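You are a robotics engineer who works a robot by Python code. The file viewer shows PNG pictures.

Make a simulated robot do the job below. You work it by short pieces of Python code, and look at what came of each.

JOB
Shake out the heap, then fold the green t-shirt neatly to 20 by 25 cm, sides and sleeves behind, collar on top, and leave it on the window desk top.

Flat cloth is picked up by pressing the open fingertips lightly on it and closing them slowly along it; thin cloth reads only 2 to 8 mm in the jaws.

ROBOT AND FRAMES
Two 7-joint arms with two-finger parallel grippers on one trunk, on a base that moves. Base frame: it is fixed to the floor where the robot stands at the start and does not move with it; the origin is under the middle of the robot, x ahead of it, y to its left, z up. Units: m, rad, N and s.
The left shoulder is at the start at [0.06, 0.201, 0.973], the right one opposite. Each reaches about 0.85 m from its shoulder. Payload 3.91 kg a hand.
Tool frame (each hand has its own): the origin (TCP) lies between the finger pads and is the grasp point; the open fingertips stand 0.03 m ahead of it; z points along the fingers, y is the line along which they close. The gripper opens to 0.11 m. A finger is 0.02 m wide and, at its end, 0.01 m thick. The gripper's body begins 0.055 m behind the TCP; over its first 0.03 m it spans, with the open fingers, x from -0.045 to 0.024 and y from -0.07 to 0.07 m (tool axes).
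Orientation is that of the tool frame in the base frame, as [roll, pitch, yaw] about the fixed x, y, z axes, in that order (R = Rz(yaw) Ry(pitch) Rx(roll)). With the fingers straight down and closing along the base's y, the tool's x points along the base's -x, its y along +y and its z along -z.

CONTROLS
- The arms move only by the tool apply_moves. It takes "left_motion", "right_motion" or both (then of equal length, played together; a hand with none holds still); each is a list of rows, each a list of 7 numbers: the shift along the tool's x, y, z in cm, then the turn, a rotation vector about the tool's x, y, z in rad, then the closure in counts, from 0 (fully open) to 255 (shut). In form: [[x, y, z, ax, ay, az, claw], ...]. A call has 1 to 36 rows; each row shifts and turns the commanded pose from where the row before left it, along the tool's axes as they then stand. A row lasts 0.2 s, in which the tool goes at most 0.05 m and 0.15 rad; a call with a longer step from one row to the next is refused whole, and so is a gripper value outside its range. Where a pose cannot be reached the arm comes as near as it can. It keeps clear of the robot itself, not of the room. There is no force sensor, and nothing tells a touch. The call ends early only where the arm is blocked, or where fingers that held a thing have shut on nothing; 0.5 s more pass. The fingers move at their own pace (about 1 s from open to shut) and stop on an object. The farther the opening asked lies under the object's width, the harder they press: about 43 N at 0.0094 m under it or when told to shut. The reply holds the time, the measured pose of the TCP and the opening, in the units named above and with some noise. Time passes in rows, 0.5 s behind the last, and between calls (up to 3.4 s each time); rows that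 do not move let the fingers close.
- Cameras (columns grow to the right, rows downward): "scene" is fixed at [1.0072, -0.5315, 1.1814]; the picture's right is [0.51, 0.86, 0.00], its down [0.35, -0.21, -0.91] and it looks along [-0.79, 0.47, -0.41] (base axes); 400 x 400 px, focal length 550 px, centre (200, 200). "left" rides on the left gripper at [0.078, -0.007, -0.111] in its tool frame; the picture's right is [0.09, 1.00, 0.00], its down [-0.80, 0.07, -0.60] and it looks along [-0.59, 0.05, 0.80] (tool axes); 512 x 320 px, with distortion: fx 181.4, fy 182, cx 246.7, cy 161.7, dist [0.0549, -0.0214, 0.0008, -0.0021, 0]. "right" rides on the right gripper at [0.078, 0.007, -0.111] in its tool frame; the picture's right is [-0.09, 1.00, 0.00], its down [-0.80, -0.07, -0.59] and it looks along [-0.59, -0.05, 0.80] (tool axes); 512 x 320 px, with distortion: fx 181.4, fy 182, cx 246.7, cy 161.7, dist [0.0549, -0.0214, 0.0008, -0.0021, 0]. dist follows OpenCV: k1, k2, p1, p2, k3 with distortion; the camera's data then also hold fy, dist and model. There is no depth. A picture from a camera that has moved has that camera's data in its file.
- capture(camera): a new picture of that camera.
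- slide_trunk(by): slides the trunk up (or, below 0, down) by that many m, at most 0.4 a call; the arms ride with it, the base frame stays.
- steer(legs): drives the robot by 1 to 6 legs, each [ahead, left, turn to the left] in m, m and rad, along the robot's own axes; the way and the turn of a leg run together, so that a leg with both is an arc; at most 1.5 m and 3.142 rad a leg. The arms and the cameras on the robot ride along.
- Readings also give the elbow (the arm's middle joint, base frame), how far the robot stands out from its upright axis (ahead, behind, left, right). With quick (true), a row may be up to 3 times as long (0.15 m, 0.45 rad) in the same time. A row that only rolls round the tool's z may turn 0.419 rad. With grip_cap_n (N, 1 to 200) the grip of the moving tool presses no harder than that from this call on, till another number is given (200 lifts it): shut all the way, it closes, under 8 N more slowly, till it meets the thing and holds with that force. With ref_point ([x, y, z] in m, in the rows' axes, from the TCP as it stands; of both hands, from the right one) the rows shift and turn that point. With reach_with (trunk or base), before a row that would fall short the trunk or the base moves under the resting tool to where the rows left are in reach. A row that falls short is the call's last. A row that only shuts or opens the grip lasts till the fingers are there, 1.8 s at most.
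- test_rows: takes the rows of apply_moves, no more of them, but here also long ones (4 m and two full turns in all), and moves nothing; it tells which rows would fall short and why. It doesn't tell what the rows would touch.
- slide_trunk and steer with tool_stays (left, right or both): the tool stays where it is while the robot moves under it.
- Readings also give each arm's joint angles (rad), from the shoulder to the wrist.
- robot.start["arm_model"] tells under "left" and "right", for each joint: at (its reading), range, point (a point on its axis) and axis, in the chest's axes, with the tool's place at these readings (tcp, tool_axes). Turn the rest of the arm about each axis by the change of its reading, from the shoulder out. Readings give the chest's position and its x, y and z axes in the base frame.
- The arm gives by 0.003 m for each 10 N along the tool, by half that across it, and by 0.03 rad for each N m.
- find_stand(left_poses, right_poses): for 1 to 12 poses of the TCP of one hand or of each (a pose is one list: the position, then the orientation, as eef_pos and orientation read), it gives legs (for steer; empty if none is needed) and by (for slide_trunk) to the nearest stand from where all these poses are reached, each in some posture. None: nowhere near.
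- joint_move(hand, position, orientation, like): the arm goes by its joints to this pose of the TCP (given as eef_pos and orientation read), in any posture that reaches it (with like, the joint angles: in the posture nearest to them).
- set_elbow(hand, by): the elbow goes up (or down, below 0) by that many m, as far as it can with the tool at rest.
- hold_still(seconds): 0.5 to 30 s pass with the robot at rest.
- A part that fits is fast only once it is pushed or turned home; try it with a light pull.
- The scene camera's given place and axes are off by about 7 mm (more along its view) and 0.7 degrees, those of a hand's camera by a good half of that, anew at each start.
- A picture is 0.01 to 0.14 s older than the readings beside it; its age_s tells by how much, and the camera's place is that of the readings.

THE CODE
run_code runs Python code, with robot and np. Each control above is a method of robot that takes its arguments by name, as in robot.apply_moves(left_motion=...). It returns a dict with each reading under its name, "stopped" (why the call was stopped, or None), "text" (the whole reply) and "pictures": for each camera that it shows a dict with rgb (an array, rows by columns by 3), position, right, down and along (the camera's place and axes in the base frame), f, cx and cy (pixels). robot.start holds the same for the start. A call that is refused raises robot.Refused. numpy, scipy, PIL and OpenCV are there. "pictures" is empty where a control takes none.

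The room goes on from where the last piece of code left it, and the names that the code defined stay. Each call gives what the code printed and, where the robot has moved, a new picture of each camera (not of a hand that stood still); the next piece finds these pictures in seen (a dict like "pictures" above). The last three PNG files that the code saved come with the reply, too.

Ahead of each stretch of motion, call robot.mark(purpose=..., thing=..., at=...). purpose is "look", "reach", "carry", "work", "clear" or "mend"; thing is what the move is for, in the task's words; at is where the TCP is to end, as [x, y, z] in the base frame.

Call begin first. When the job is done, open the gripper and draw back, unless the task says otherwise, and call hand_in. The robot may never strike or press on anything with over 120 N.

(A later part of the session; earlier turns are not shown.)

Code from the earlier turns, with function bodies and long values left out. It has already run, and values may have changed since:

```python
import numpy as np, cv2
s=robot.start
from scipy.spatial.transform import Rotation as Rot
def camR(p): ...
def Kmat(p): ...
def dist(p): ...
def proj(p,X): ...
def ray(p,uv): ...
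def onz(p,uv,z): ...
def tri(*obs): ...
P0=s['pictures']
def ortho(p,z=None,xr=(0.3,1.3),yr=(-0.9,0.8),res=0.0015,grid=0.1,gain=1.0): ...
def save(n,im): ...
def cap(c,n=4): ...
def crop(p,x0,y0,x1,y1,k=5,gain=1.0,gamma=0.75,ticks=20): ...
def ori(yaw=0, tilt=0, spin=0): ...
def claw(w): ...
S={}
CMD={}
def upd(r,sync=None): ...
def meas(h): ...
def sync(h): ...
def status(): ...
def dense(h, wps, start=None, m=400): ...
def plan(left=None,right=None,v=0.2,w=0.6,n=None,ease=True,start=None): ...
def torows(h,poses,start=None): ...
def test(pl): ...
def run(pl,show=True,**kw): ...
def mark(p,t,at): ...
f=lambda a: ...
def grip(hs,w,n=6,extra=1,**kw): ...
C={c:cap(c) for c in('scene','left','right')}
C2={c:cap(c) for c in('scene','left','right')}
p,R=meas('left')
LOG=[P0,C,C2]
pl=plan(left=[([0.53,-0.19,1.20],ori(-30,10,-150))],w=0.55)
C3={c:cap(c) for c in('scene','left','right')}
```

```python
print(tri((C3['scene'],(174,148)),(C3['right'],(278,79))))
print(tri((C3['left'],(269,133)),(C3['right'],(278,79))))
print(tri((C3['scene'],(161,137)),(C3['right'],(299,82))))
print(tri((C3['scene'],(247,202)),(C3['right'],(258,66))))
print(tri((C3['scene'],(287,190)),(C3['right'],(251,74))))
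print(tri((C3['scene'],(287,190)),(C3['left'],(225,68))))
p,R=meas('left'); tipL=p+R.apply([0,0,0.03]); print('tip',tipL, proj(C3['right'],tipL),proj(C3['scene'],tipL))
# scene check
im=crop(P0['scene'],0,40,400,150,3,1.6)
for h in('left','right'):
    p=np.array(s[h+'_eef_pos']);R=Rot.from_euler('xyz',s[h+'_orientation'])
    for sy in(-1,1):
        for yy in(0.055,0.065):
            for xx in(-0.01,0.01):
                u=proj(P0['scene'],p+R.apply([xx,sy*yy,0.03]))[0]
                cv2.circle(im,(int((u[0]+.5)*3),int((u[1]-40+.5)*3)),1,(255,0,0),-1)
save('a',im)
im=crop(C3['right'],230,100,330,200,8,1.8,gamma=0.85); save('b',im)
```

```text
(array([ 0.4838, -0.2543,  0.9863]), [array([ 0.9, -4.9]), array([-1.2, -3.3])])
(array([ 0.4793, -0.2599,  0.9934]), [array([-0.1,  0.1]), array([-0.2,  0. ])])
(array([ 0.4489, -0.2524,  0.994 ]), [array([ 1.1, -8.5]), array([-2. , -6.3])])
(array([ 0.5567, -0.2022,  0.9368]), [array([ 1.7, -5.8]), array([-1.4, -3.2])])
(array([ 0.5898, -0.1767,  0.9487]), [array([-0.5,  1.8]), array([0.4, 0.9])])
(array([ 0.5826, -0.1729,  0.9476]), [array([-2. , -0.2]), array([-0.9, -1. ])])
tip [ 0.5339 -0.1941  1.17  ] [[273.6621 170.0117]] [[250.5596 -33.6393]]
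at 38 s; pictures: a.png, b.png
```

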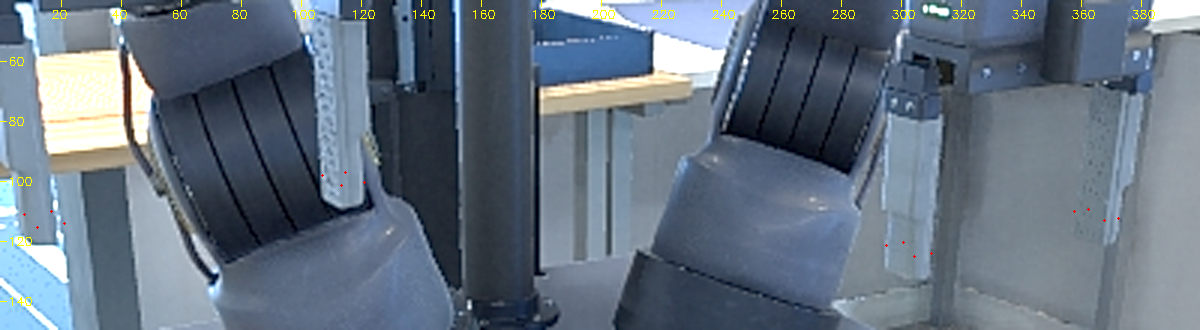

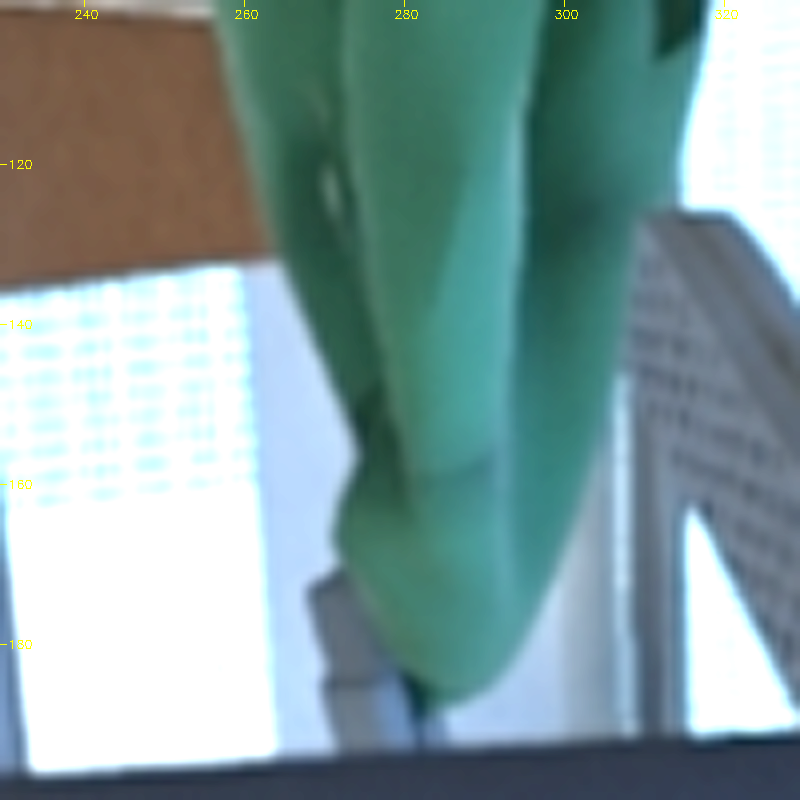

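```python
def fixscene(p):
    if p.get('fixed'): return p
    q=dict(p); Rr=Rot.from_rotvec(np.array(p['right'])*7.3/549.5)
    for k in('right','down','along'): q[k]=Rr.apply(p[k])
    q['fixed']=True; return q
print(proj(C3['scene'],tipL),proj(fixscene(C3['scene']),tipL))
_cap=cap
def cap(c,n=4):
    p=_cap(c,n); return fixscene(p) if c=='scene' else p
for D in LOG: D['scene']=fixscene(D['scene'])
def curvetri(pa,A,pb,B):
    B=np.array(B,float); t=np.linspace(0,len(B)-1,120); Bd=np.stack([np.interp(t,range(len(B)),B[:,j]) for j in(0,1)],1)
    for a in A:
        best=min((tri((pa,a),(pb,b))+(b,) for b in Bd),key=lambda r:np.abs(r[1]).sum())
        print(a,best[0],best[2].round(0),best[1])
curvetri(C3['scene'],[(174,148),(182,108),(195,75),(207,50),(209,30)],C3['right'],[(278,78),(273,100),(274,120),(277,140),(280,157),(279,175)])
print()
curvetri(C3['scene'],[(161,135),(165,95),(173,60),(183,25),(191,2)],C3['right'],[(299,80),(296,110),(293,135),(293,160),(293,180)])
```

```text
[[250.5596 -33.6393]] [[250.28  -25.067]]
(174, 148) [ 0.482  -0.2543  0.9896] [278.  78.] [array([ 0.1, -0.8]), array([-0.2, -0.5])]
(182, 108) [ 0.4953 -0.2508  1.037 ] [273. 108.] [array([-0., -0.]), array([-0., -0.])]
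(195, 75) [ 0.5008 -0.2377  1.0719] [275. 127.] [array([-0. ,  0.1]), array([0. , 0.1])]
(207, 50) [ 0.5047 -0.2253  1.0972] [277. 140.] [array([-0.,  0.]), array([-0.,  0.])]
(209, 30) [ 0.5036 -0.2223  1.1168] [279. 149.] [array([0. , 0.2]), array([0. , 0.1])]

(161, 135) [ 0.4468 -0.2523  0.9978] [299.  80.] [array([ 0.4, -2.7]), array([-0.6, -2. ])]
(165, 95) [ 0.4529 -0.2494  1.0431] [296. 108.] [array([-0. , -0.3]), array([-0.1, -0.2])]
(173, 60) [ 0.4618 -0.243   1.0828] [293. 132.] [array([-0. , -0.2]), array([-0. , -0.1])]
(183, 25) [ 0.4679 -0.2332  1.1195] [293. 151.] [array([-0.,  0.]), array([-0.,  0.])]
(191, 2) [ 0.472  -0.2255  1.1427] [293. 163.] [array([-0.,  0.]), array([-0.,  0.])]
at 38 s; pictures: none, as the robot has not moved
```

```python
mark('reach','green t-shirt, shoulder',[0.50,-0.33,1.09])
pl=plan(right=[([0.505,-0.34,1.10],ori(92,72,0),0.07)],v=0.15)
test(pl); run(pl)
C4={c:cap(c) for c in('scene','right')}; LOG.append(C4)
save('c',crop(C4['right'],150,0,350,200,6,1.8,gamma=0.85))
```

```text
every row is in reach
left [ 0.5294 -0.1913  1.1996] cmd-meas [0.0006 0.0013 0.0004] dR 0.006 open 0.0039 q [-0.529, 0.48, 0.4, 1.342, -0.461, 1.475, -2.197]
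right [ 0.5048 -0.3393  1.1001] cmd-meas [ 0.0002 -0.0007 -0.0001] dR 0.003 open 0.0698 q [0.014, 0.33, -0.469, 1.862, 0.885, 1.607, -2.368]
t 40.3 stopped None base [0.1167, -0.1501, 0.0] chest [0.1211, -0.1505, 1.0723]
at 40 s; pictures: scene, right, c.png
```

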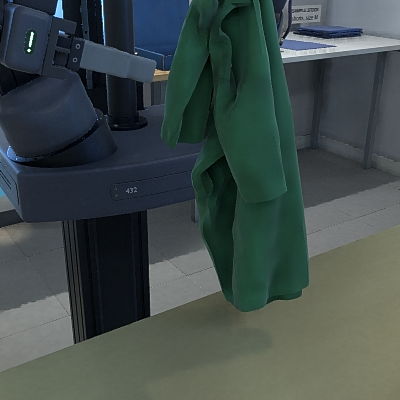

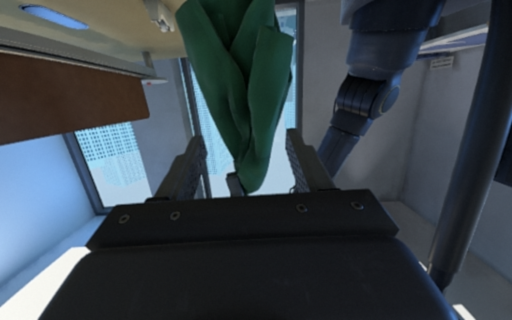

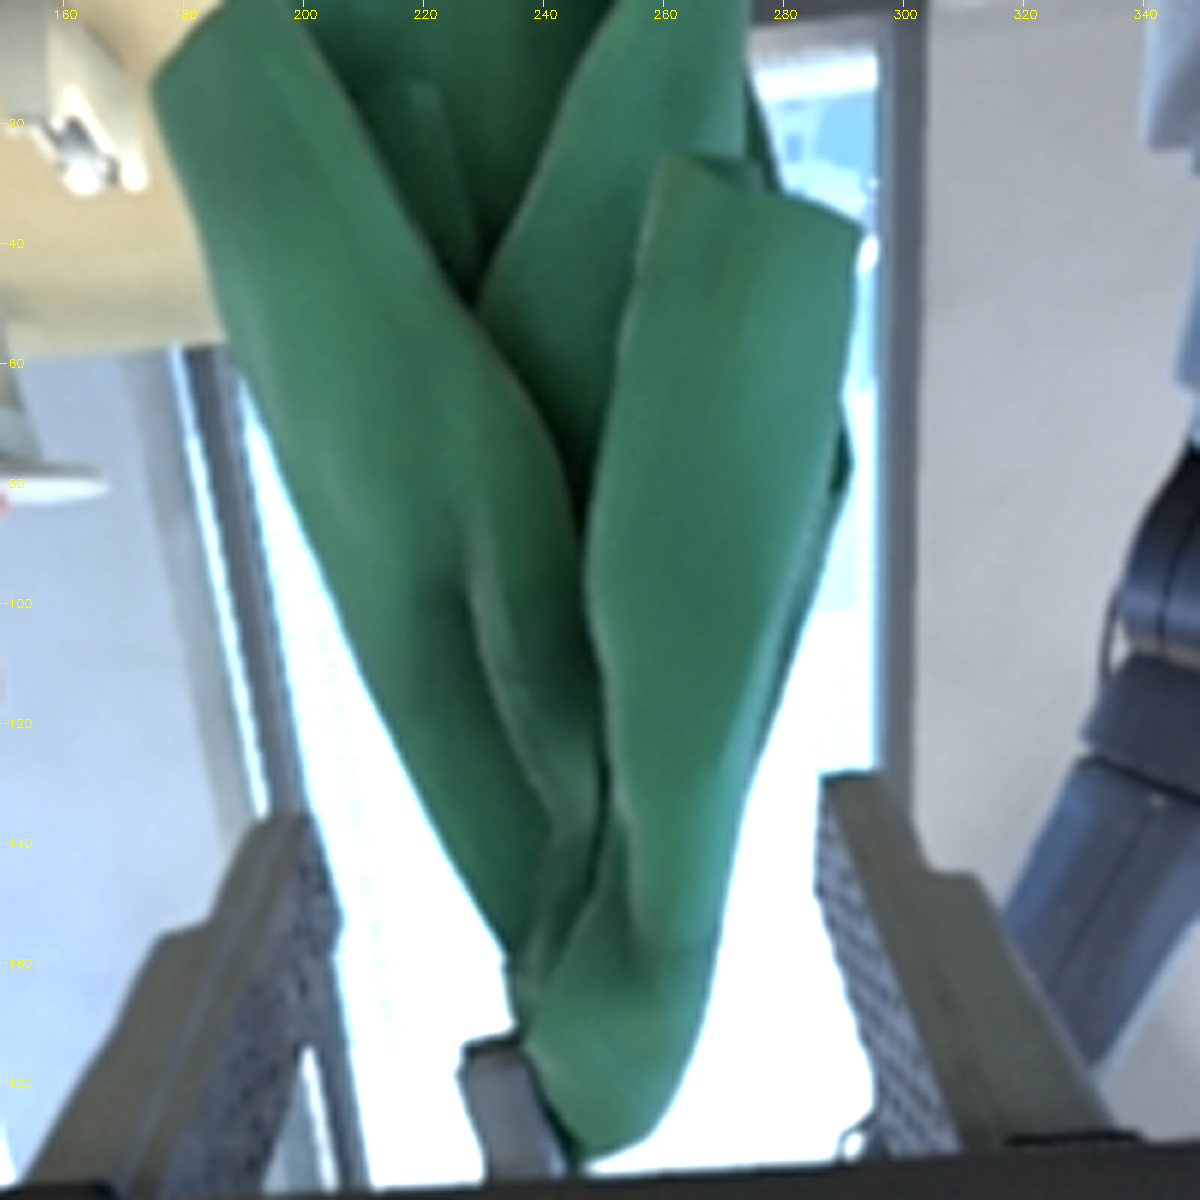

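```python
print('S1 edge')
curvetri(C4['scene'],[(174,148),(182,108),(195,75),(207,50),(209,30)],C4['right'],[(260,24),(253,58),(247,92),(251,120),(254,140),(255,157),(255,165)])
print('S1 fold')
curvetri(C4['scene'],[(161,135),(165,95),(173,60),(183,25),(191,2)],C4['right'],[(292,38),(289,65),(283,95),(275,125),(269,157),(265,175)])
print('S1 edge R-R')
curvetri(C3['right'],[(278,80),(273,100),(274,120),(277,140),(280,157)],C4['right'],[(260,24),(253,58),(247,92),(251,120),(254,140),(255,157),(255,165)])
print('S2 ridge')
curvetri(C4['scene'],[(222,112),(229,80),(231,50),(220,30)],C4['right'],[(227,70),(228,90),(230,110),(240,135),(238,160)])
print('S2 inner edge')
curvetri(C4['scene'],[(245,200),(228,165),(214,115),(212,70)],C4['right'],[(190,-5),(215,30),(229,52),(243,75),(248,110),(249,135)])
save('a',crop(C4['scene'],130,0,310,210,6,1.7,gamma=0.9))
```

```text
S1 edge
(174, 148) [ 0.4823 -0.2544  0.9903] [260.  24.] [array([ 0.2, -1.3]), array([-0.3, -1.9])]
(182, 108) [ 0.4957 -0.2511  1.0371] [250.  77.] [array([-0.,  0.]), array([ 0., -0.])]
(195, 75) [ 0.4982 -0.2361  1.0713] [249. 109.] [array([0. , 0.1]), array([0. , 0.1])]
(207, 50) [ 0.4961 -0.2201  1.0958] [252. 128.] [array([0., 0.]), array([0., 0.])]
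(209, 30) [ 0.4947 -0.2169  1.1159] [254. 141.] [array([0. , 0.1]), array([0., 0.])]
S1 fold
(161, 135) [ 0.4516 -0.2549  1.0012] [292.  38.] [array([ 0.1, -4.2]), array([-0.8, -5.8])]
(165, 95) [ 0.4562 -0.2511  1.0436] [286.  80.] [array([-0.,  0.]), array([0., 0.])]
(173, 60) [ 0.4663 -0.2454  1.0835] [277. 118.] [array([-0. , -0.1]), array([-0. , -0.1])]
(183, 25) [ 0.4733 -0.2361  1.1198] [271. 146.] [array([0.1, 0.3]), array([0.1, 0.2])]
(191, 2) [ 0.4775 -0.2287  1.1431] [268. 161.] [array([-0., -0.]), array([-0.,  0.])]
S1 edge R-R
(278, 80) [ 0.4823 -0.2535  0.9931] [260.  26.] [array([-0. , -0.1]), array([0. , 0.3])]
(273, 100) [ 0.4924 -0.256   1.0248] [252.  63.] [array([0. , 0.2]), array([-0. , -0.3])]
(274, 120) [ 0.4993 -0.2434  1.0583] [248.  98.] [array([-0. , -0.1]), array([0. , 0.2])]
(277, 140) [ 0.4964 -0.2408  1.0966] [253. 131.] [array([-0.,  0.]), array([ 0., -0.])]
(280, 157) [ 0.4954 -0.2335  1.1311] [255. 155.] [array([-0.,  0.]), array([-0.,  0.])]
S2 ridge
(222, 112) [ 0.5227 -0.2171  1.0341] [227.  79.] [array([-0. ,  0.2]), array([0. , 0.1])]
(229, 80) [ 0.5244 -0.2101  1.0679] [230. 108.] [array([-0., -0.]), array([-0., -0.])]
(231, 50) [ 0.5173 -0.2037  1.0971] [237. 128.] [array([0. , 0.1]), array([0. , 0.1])]
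(220, 30) [ 0.5159 -0.2168  1.1179] [239. 144.] [array([0. , 0.1]), array([0., 0.])]
S2 inner edge
(245, 200) [ 0.5557 -0.2063  0.9425] [190.  -5.] [array([ 0.2, -0.8]), array([-0.4, -1.1])]
(228, 165) [ 0.5338 -0.2154  0.9771] [212.  26.] [array([-0. ,  0.1]), array([0. , 0.1])]
(214, 115) [ 0.5048 -0.216   1.0266] [241.  72.] [array([-0. ,  0.1]), array([0. , 0.1])]
(212, 70) [ 0.4999 -0.216   1.0751] [248. 112.] [array([-0., -0.]), array([-0., -0.])]
at 40 s; pictures: a.png
```

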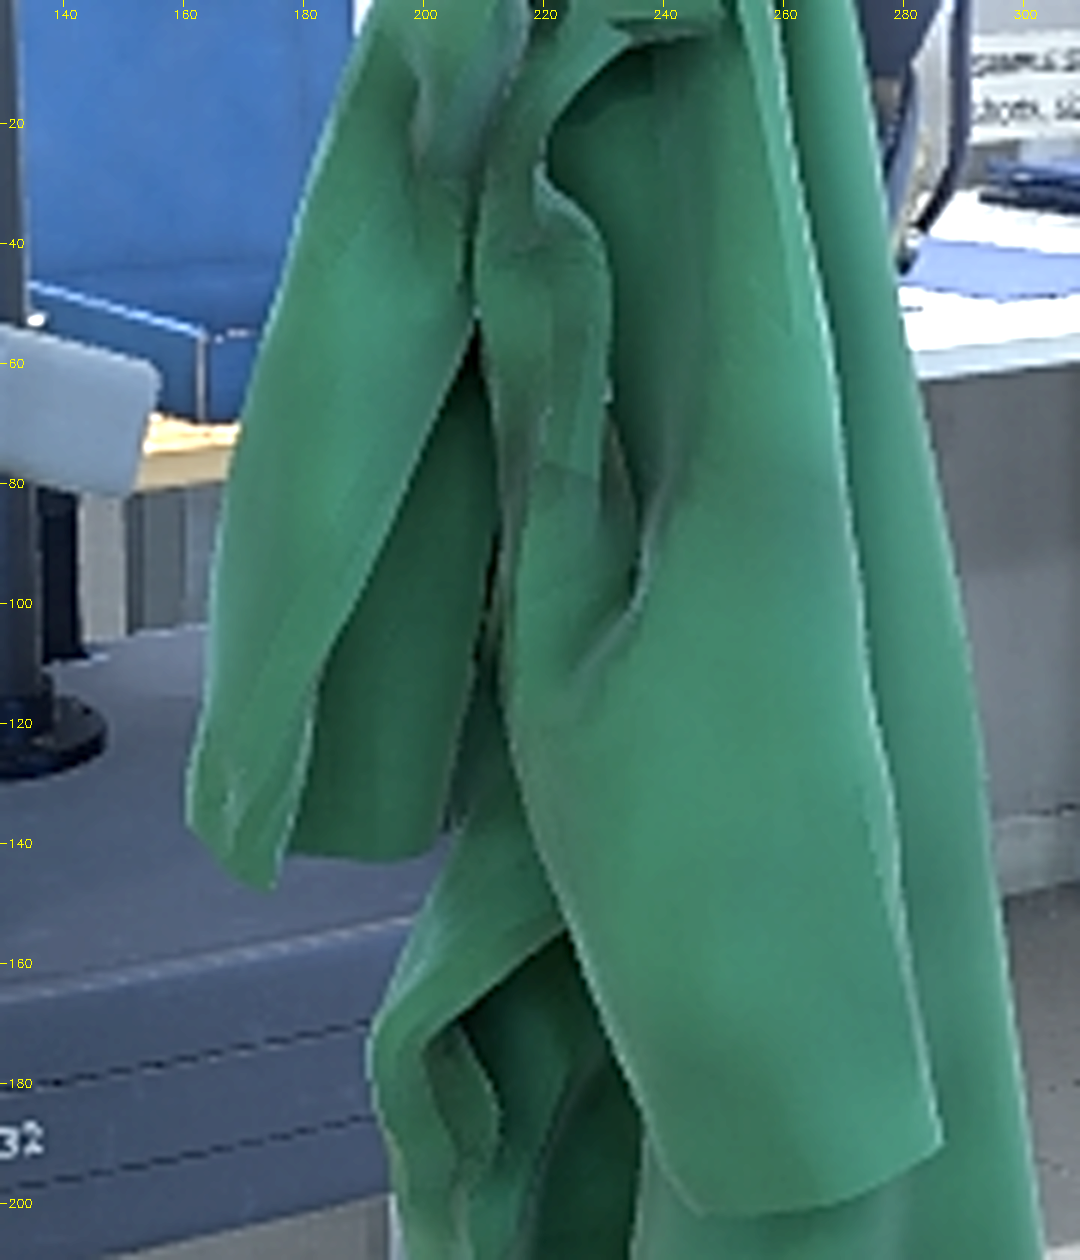

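```python
R=ori(95,76,0); tip=np.array([0.481,-0.226,1.083]); tcp=tip-R.apply([0,0,0.03])
mark('reach','green t-shirt, shoulder',tcp)
pl=plan(right=[(tcp-R.apply([0,0,0.04]),R,0.058),(tcp,R,0.058)],v=0.08)
test(pl); run(pl)
C5={c:cap(c,2) for c in('scene','right')}; LOG.append(C5)
save('a',crop(C5['scene'],130,0,310,210,5,1.7,gamma=0.9))
save('c',crop(C5['right'],150,0,350,200,5,1.8,gamma=0.85))
```

```text
every row is in reach
left [ 0.5295 -0.1911  1.1995] cmd-meas [0.0005 0.0011 0.0005] dR 0.006 open 0.0039 q [-0.531, 0.48, 0.4, 1.342, -0.461, 1.475, -2.197]
right [ 0.4831 -0.2544  1.0906] cmd-meas [ 0.0004 -0.0006 -0.0003] dR 0.002 open 0.0581 q [-0.089, 0.34, -0.363, 2.037, 1.002, 1.445, -2.414]
t 42.2 stopped None base [0.1167, -0.1501, 0.0] chest [0.1211, -0.1503, 1.0723]
at 42 s; pictures: scene, right, a.png, c.png
```

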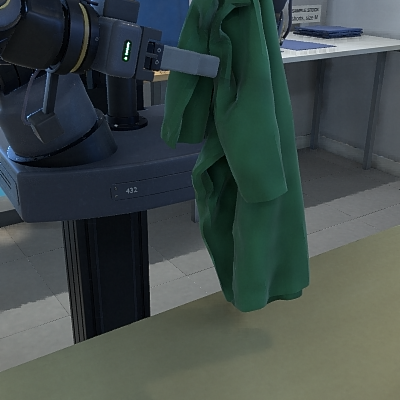

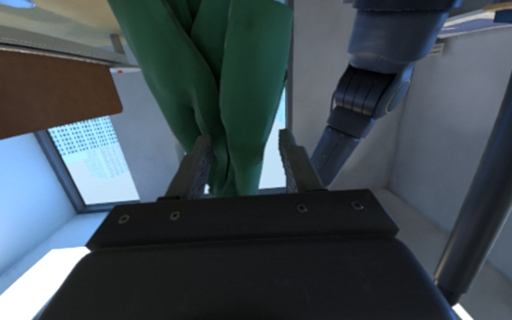

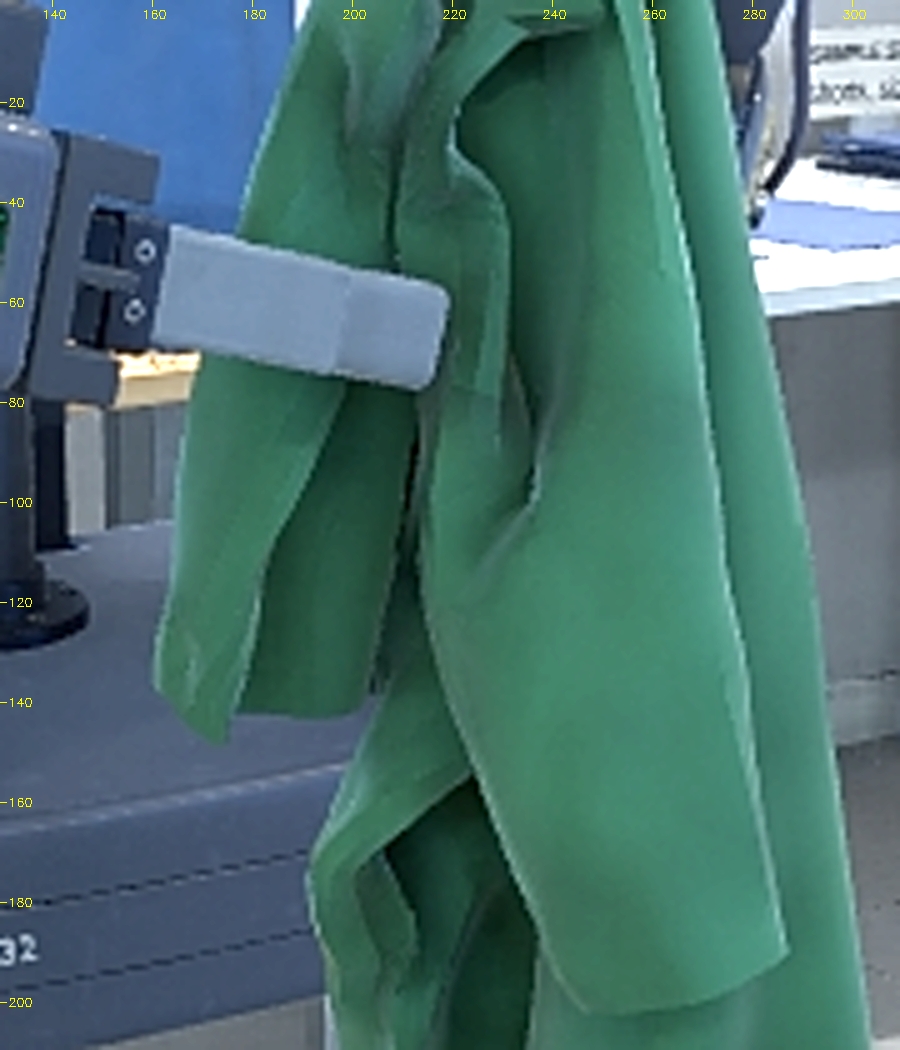

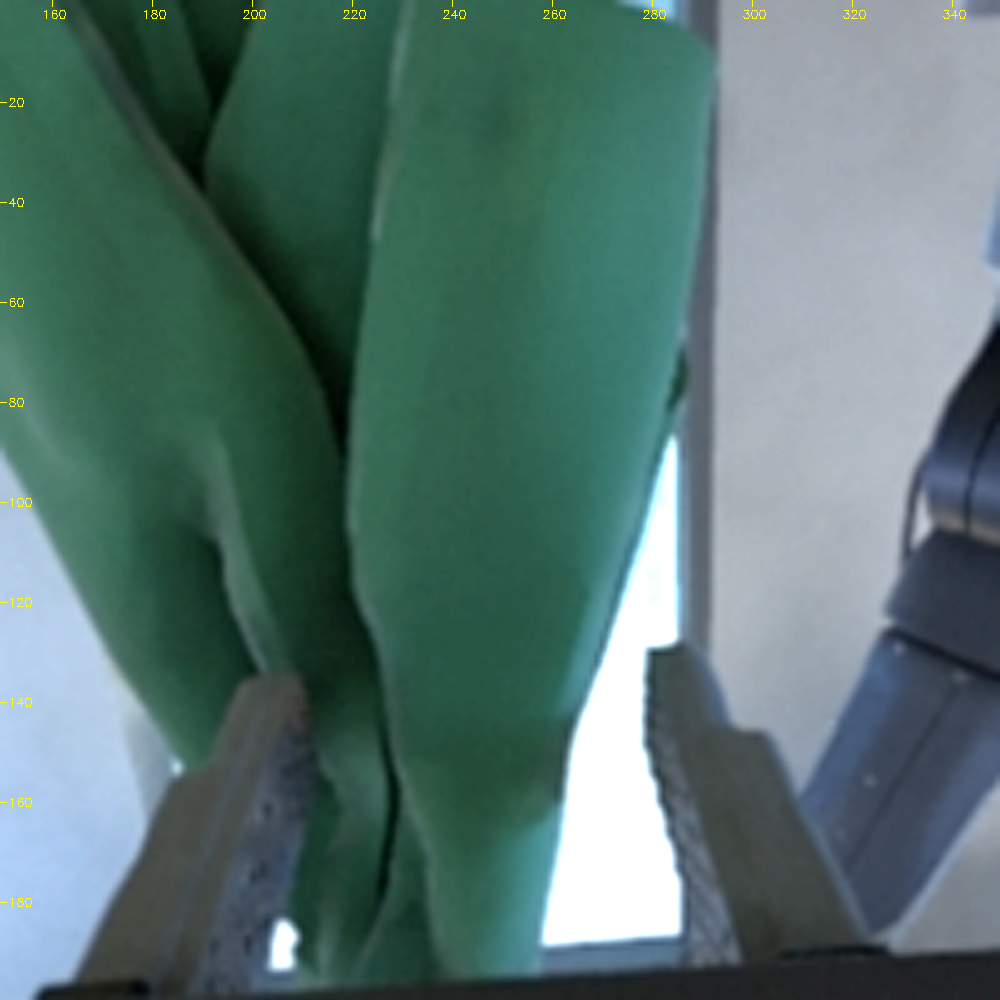

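```python
grip(['right'],0,n=5,extra=1)
print(S['right_opening'])
assert S['right_opening']>0.0015
mark('work','green t-shirt, hand it over to the right hand',[0.50,-0.27,1.2])
d=np.array([0.02,0,0.10])
pl=plan(left=[(CMD['left'][0]+d,)],right=[(CMD['right'][0]+d+[0,-0.01,0.015],ori(95,68,0))],v=0.15)
test(pl); run(pl)
C6={c:cap(c,2) for c in('scene','right')}; LOG.append(C6)
save('c',crop(C6['right'],150,0,350,200,5,1.8,gamma=0.85))
```

```text
left [ 0.5294 -0.1911  1.1996] cmd-meas [0.0006 0.0011 0.0004] dR 0.006 open 0.0039 q [-0.531, 0.48, 0.4, 1.342, -0.461, 1.475, -2.197]
right [ 0.4834 -0.2546  1.0911] cmd-meas [ 0.0001 -0.0004 -0.0008] dR 0.004 open 0.0039 q [-0.089, 0.339, -0.361, 2.035, 1.002, 1.445, -2.412]
t 49.3 stopped None base [0.1167, -0.1501, 0.0] chest [0.1211, -0.1503, 1.0723]
0.0039
every row is in reach
left [ 0.5494 -0.1908  1.2996] cmd-meas [0.0006 0.0008 0.0004] dR 0.004 open 0.0039 q [-0.623, 0.59, 0.4, 0.866, -0.504, 1.827, -2.299]
right [ 0.5032 -0.265   1.2066] cmd-meas [ 0.0003  0.     -0.0013] dR 0.002 open 0.0039 q [-0.213, 0.136, -0.312, 1.77, 0.857, 1.51, -1.922]
t 50.9 stopped None base [0.1167, -0.1501, 0.0] chest [0.1211, -0.1504, 1.0723]
at 51 s; pictures: scene, right, left, c.png
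```

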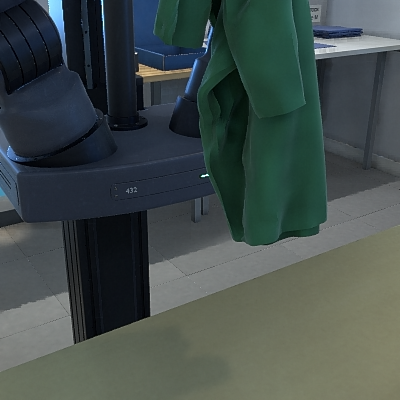

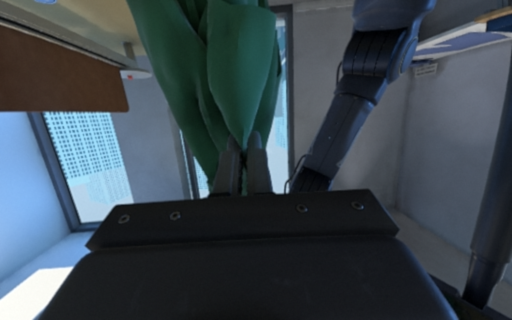

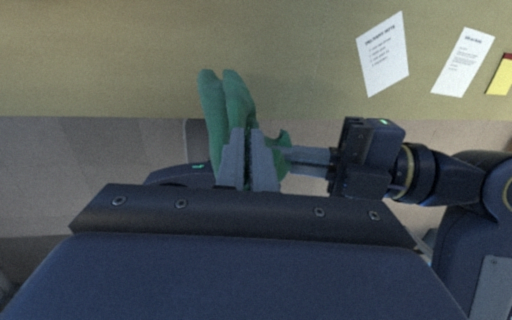

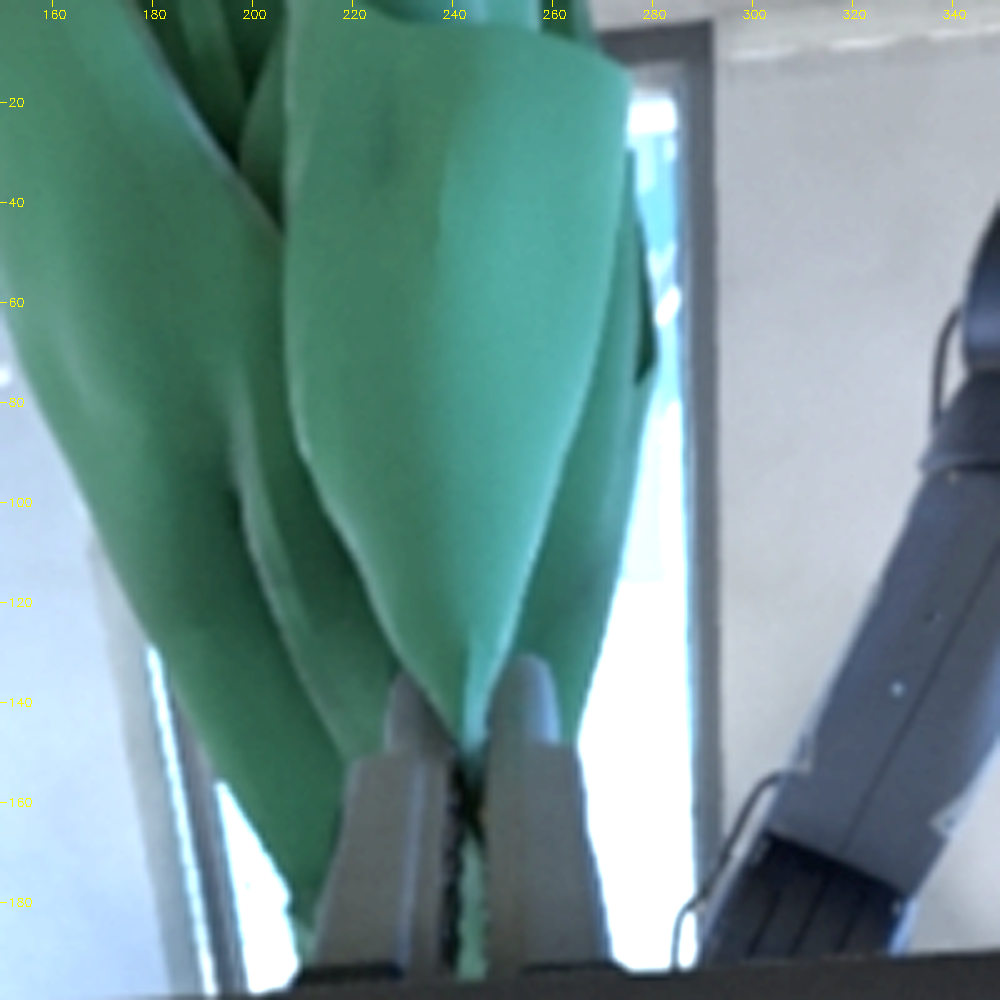

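```python
mark('clear','green t-shirt, collar',[0.55,-0.16,1.32])
grip(['left'],0.05,n=2,extra=0,show=False)
mark('reach','green t-shirt, other shoulder',[0.52,0.02,1.06])
pl=plan(left=[([0.55,-0.14,1.32],ori(-40,15,-130),0.07),([0.54,-0.01,1.22],ori(-70,40,-50),0.08),([0.52,0.03,1.05],ori(-90,68,0),0.09)],
        right=[(None,),([0.51,-0.255,1.22],ori(92,45,0)),([0.52,-0.24,1.225],ori(90,25,0))],v=0.2,w=0.65)
test(pl); run(pl)
C7={c:cap(c) for c in('scene','left','right')}; LOG.append(C7)
save('a',crop(C7['scene'],100,0,340,380,3,1.5,gamma=0.85))
save('b',crop(C7['left'],150,0,350,200,6,1.6,gamma=0.85))
save('c',crop(C7['right'],150,0,350,200,5,1.6,gamma=0.85))
```

```text
every row is in reach
left [0.5196 0.0293 1.0492] cmd-meas [0.0004 0.0007 0.0008] dR 0.003 open 0.0901 q [0.365, 0.394, -0.03, 1.888, 0.791, 1.353, -2.347]
right [ 0.5196 -0.2396  1.2253] cmd-meas [ 0.0004 -0.0004 -0.0003] dR 0.004 open 0.0039 q [-0.524, 0.166, -0.157, 1.482, 0.108, 1.468, -1.213]
t 56.8 stopped None base [0.1167, -0.1501, 0.0] chest [0.121, -0.1493, 1.0723]
at 57 s; pictures: scene, right, left, a.png, b.png, c.png
```

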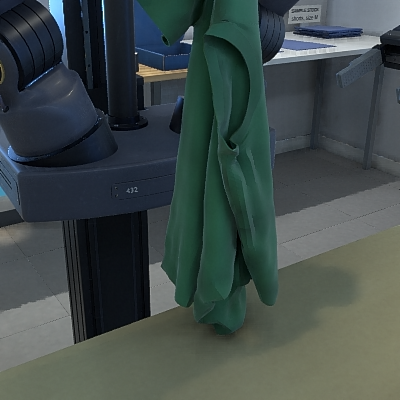

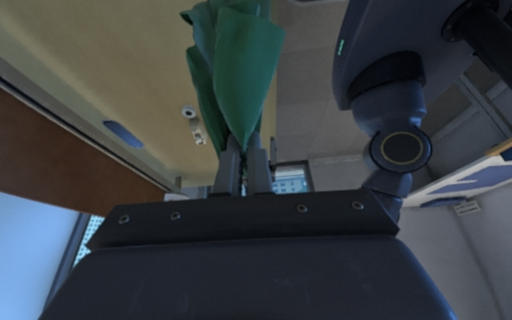

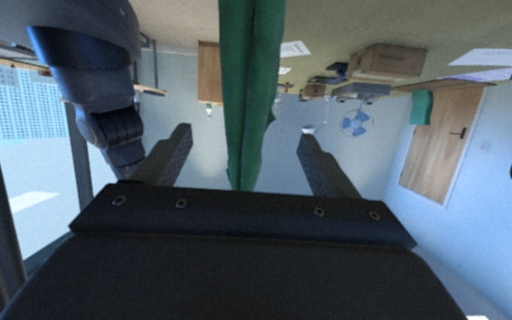

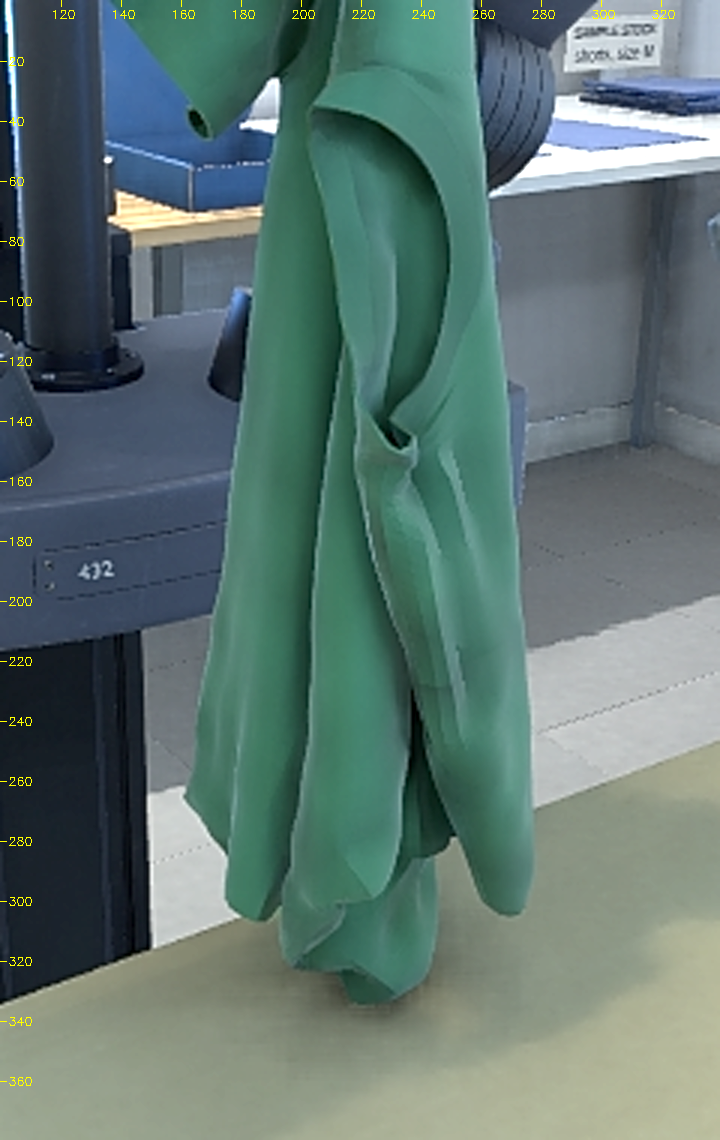

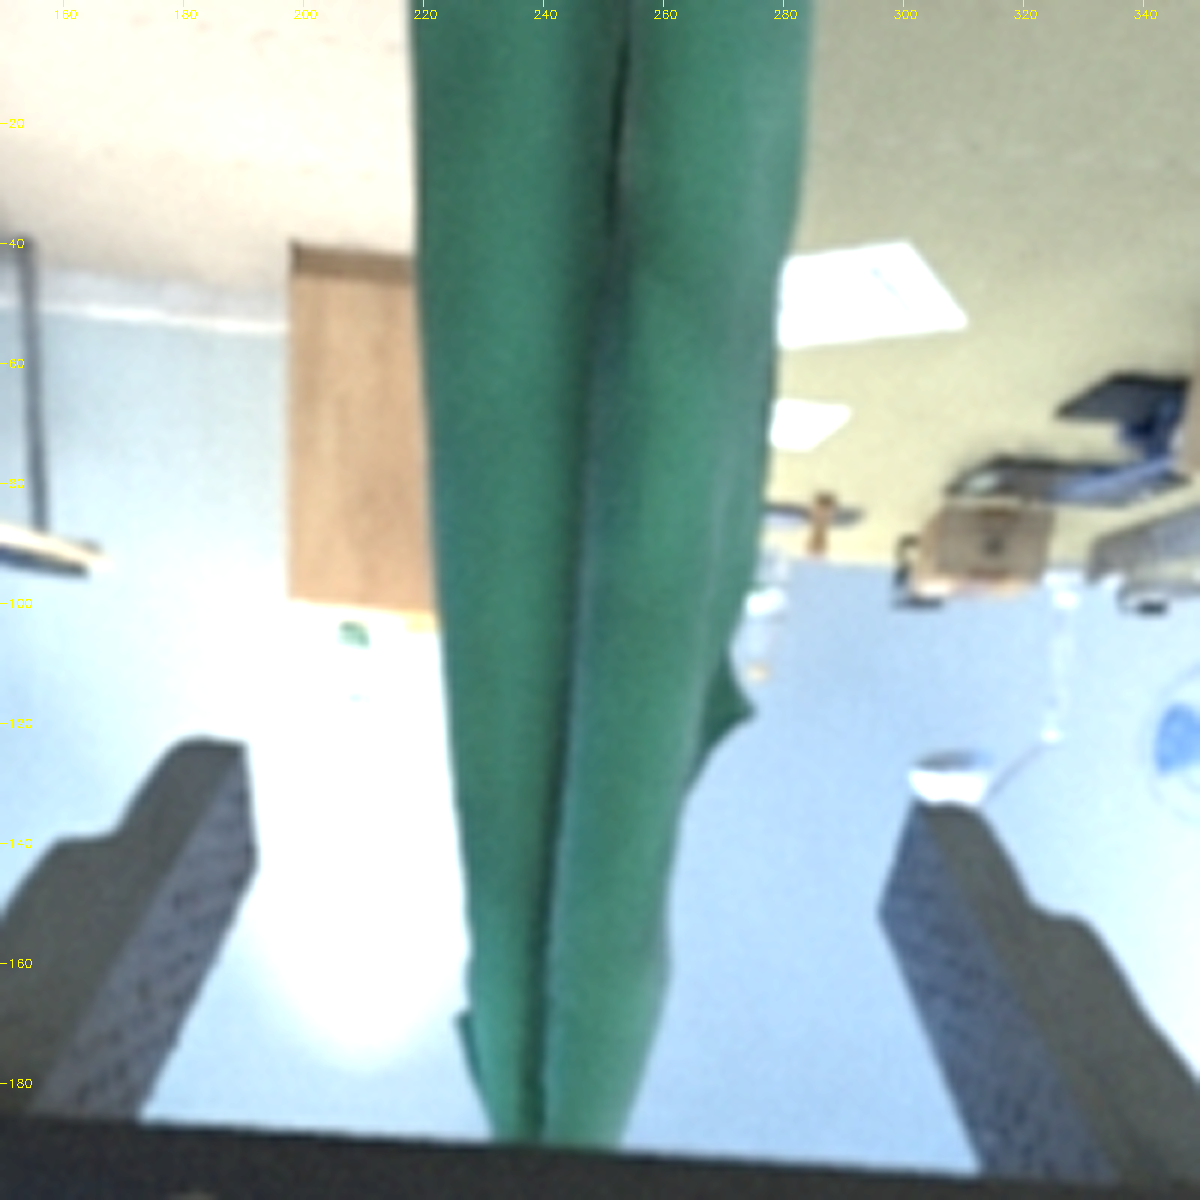

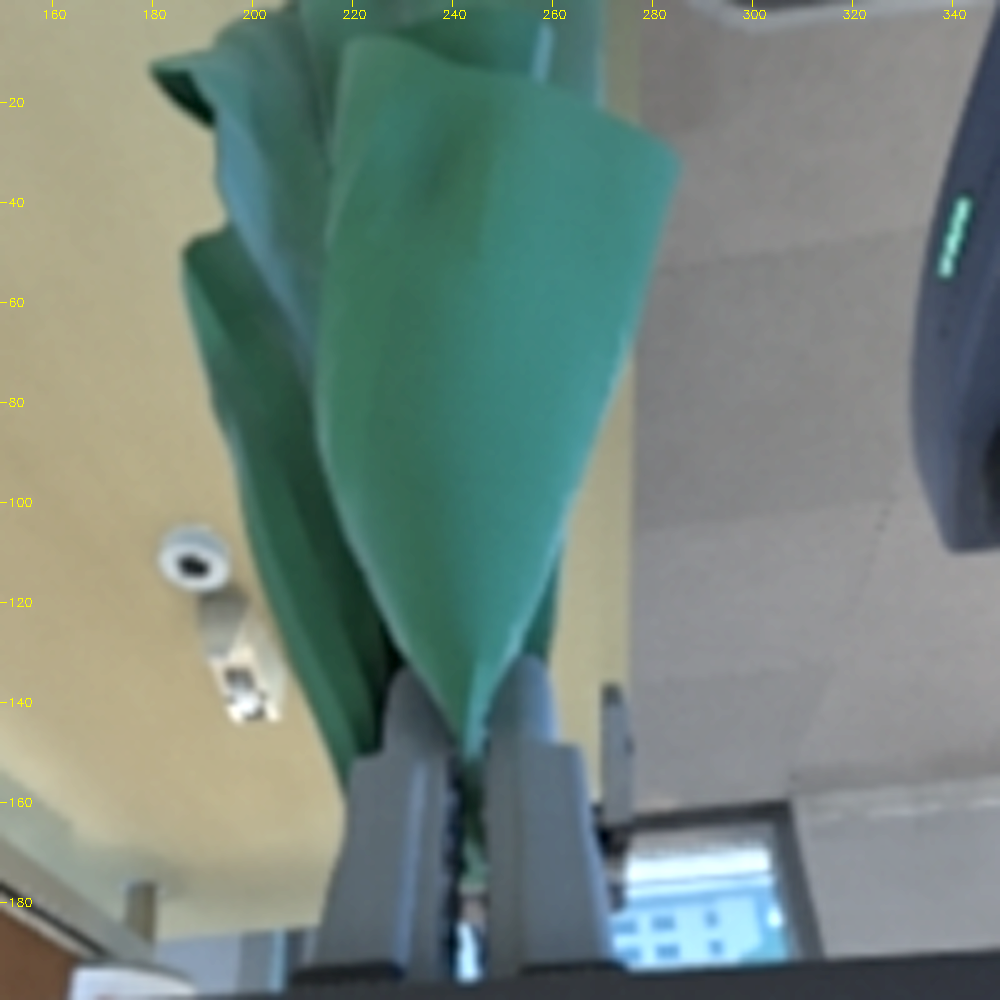

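```python
print(tri((C7['scene'],(268,303)),(C7['right'],(187,50))))
print(tri((C7['scene'],(204,37)),(C7['left'],(275,118))))
curvetri(C7['scene'],[(228,152),(238,190),(247,228)],C7['left'],[(284,0),(281,40),(277,80),(270,110)])
mark('reach','green t-shirt, other shoulder',[0.62,-0.06,0.98])
for sp in (70,80,90):
    pl=plan(left=[([0.62,-0.05,0.99],ori(-120,72,0),0.08)],right=[([0.52,-0.25,1.27],ori(90,18,sp))],v=0.15,w=0.6)
    test(pl)
```

```text
(array([ 0.6297, -0.1777,  0.8736]), [array([ 37. , -26.2]), array([ -1.1, -29.4])])
(array([ 0.585 , -0.2715,  1.0704]), [array([ 5.4, 58.4]), array([-5.9, 21.4])])
(228, 152) [ 0.5739 -0.2417  1.0061] [270. 110.] [array([0.6, 2. ]), array([-0.5,  0.9])]
(238, 190) [ 0.578  -0.2317  0.9663] [275.  90.] [array([0.1, 0.3]), array([-0.1,  0.1])]
(247, 228) [ 0.5776 -0.2182  0.9194] [279.  63.] [array([0.1, 0.2]), array([-0.1,  0.1])]
every row is in reach
every row is in reach
every row is in reach
at 57 s; pictures: scene
```

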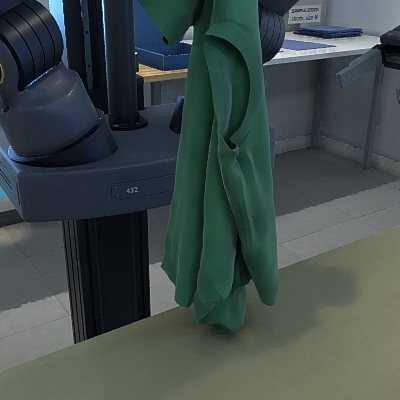

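```python
pl=plan(left=[([0.605,-0.065,0.995],ori(-128,72,0),0.08)],right=[([0.52,-0.25,1.27],ori(90,18,88))],v=0.15,w=0.6)
test(pl); run(pl)
C8={c:cap(c) for c in('scene','left','right')}; LOG.append(C8)
save('a',crop(C8['scene'],130,0,370,330,4,1.5,gamma=0.85))
save('b',crop(C8['left'],150,0,350,200,6,1.6,gamma=0.85))
```

```text
every row is in reach
left [ 0.6045 -0.0669  0.9944] cmd-meas [0.0005 0.0019 0.0006] dR 0.005 open 0.08 q [0.115, 1.025, 0.087, 1.155, 0.55, 1.752, -2.258]
right [ 0.5194 -0.2501  1.2712] cmd-meas [ 0.0006  0.0001 -0.0012] dR 0.004 open 0.0043 q [-0.499, 0.199, -0.038, 1.288, -0.028, 1.669, -2.644]
t 60.3 stopped None base [0.1167, -0.1501, 0.0] chest [0.1217, -0.1496, 1.0731]
at 60 s; pictures: scene, right, left, a.png, b.png
```

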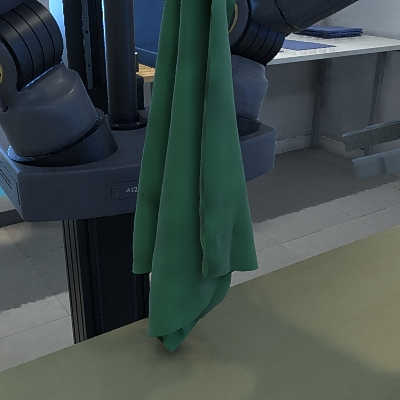

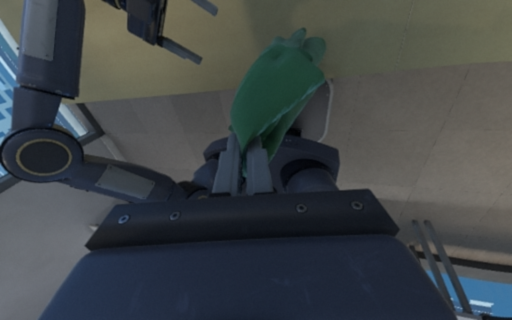

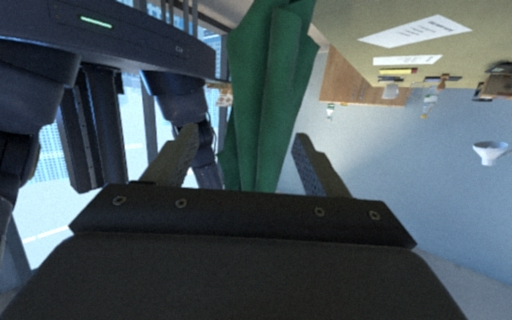

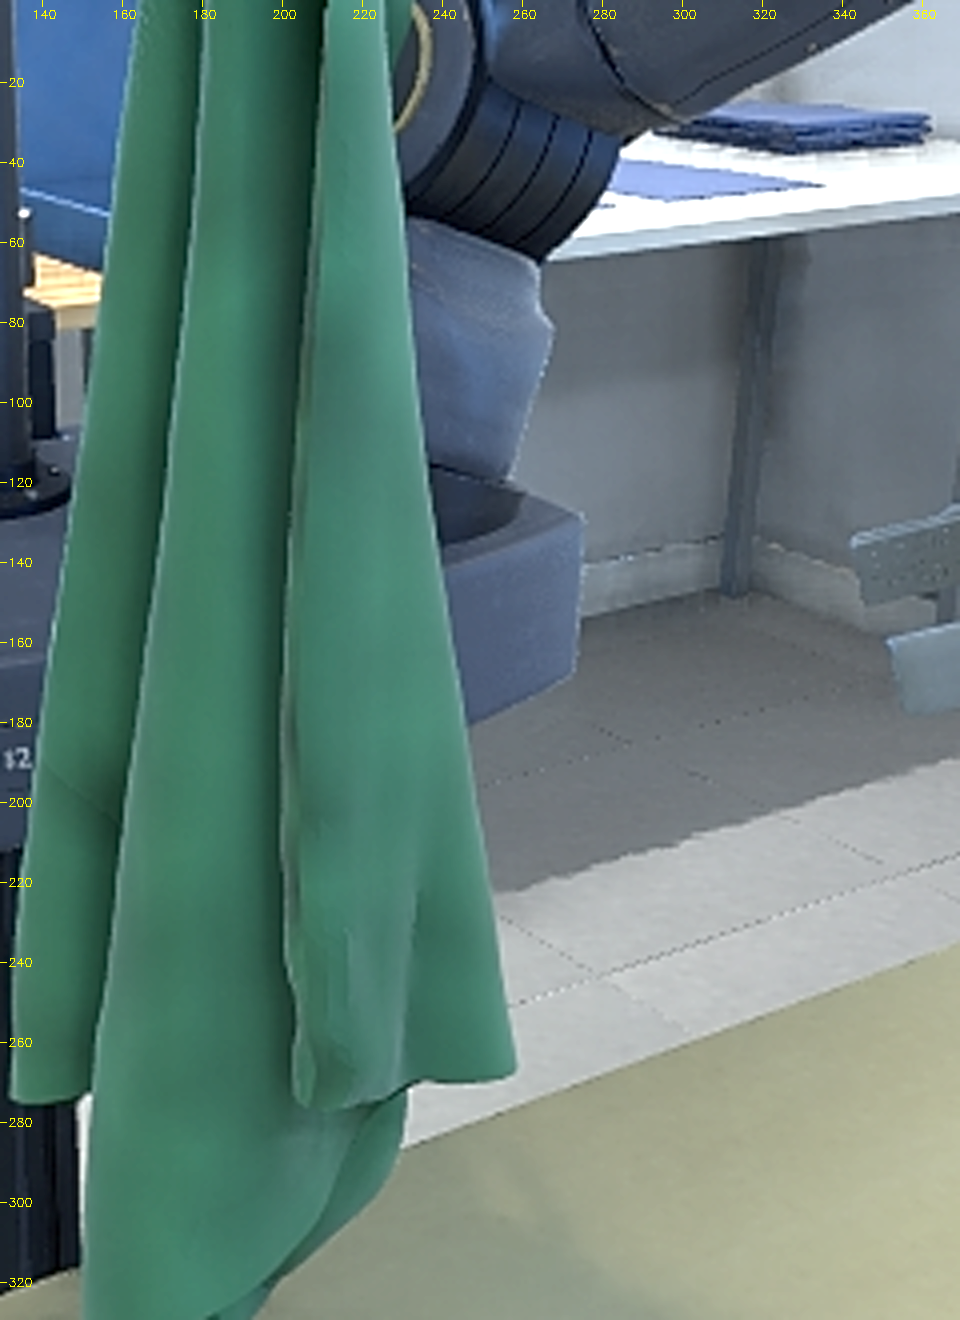

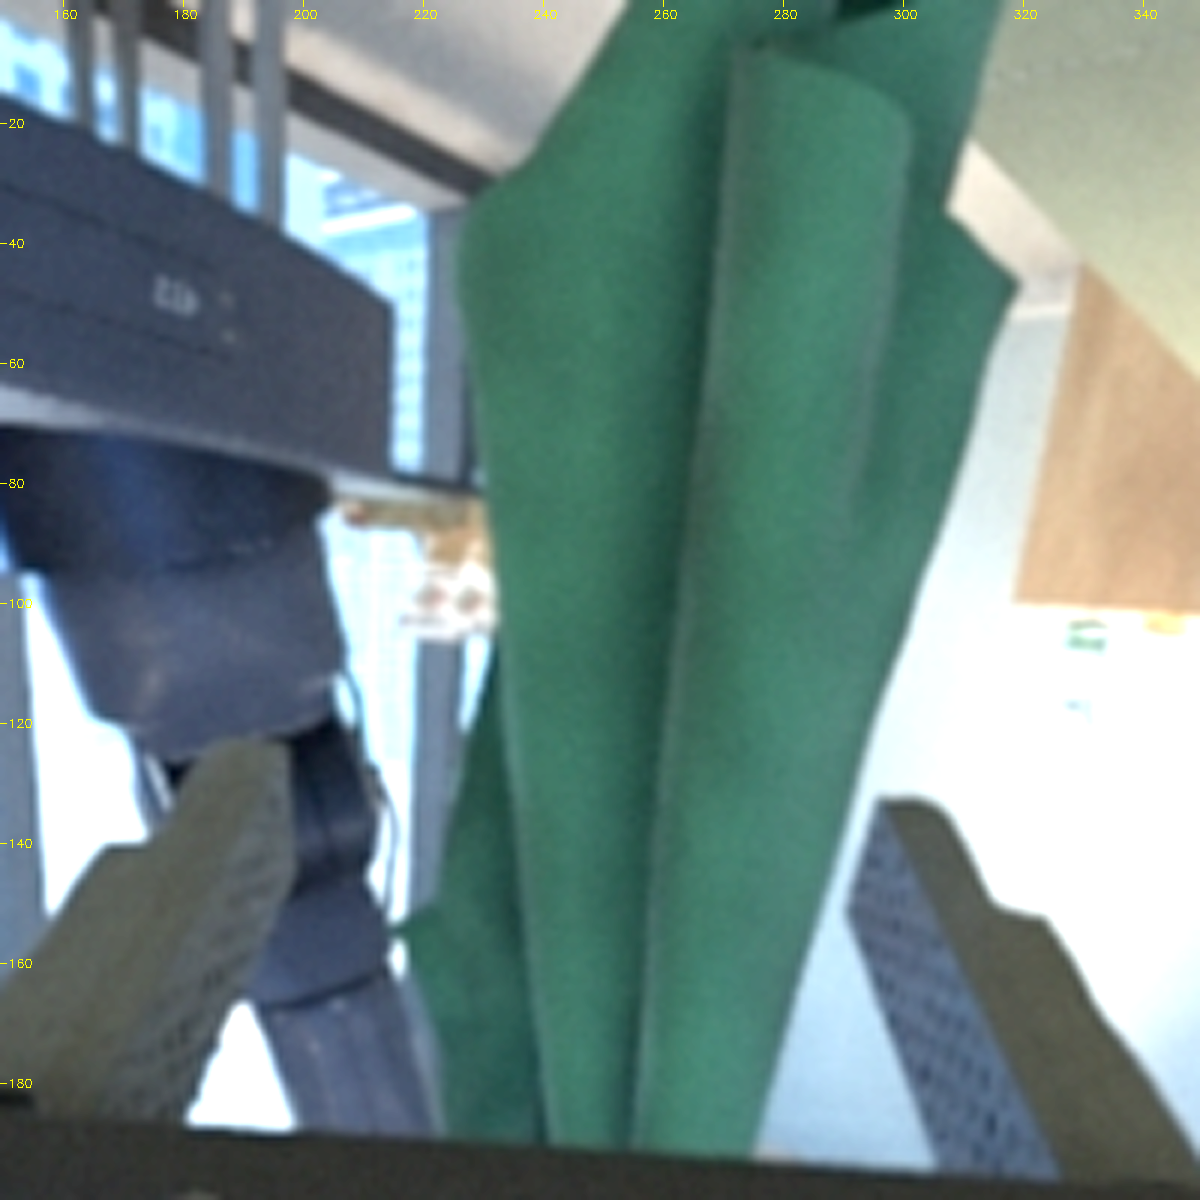

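```python
C9={c:cap(c,2) for c in('scene','left','right')}
print(np.abs(C9['scene']['rgb'].astype(int)-C8['scene']['rgb']).mean())
print(onz(C9['scene'],(172,351),0.74),onz(C9['scene'],(172,351),0.78))
print(tri((C9['scene'],(257,268)),(C9['left'],(272,8))))
print(tri((C9['scene'],(133,274)),(C9['left'],(319,47))))
print(tri((C9['scene'],(133,274)),(C9['right'],(325,45))))
save('a',crop(C9['scene'],100,0,340,380,3,1.5,gamma=0.85))
save('c',crop(C9['right'],200,0,380,190,6,1.6,gamma=0.85))
```

```text
1.0955625
[ 0.5167 -0.2812  0.74  ] [ 0.5612 -0.3039  0.78  ]
(array([ 0.5454, -0.1802,  0.8483]), [array([-1.4, -4.2]), array([ 2.9, -5.3])])
(array([ 0.545 , -0.3354,  0.8662]), [array([ 3.9, 12.5]), array([-5.6,  7.9])])
(array([ 0.5333, -0.3176,  0.8699]), [array([14.1,  0.1]), array([6.5, 2.8])])
at 62 s; pictures: a.png, c.png
```

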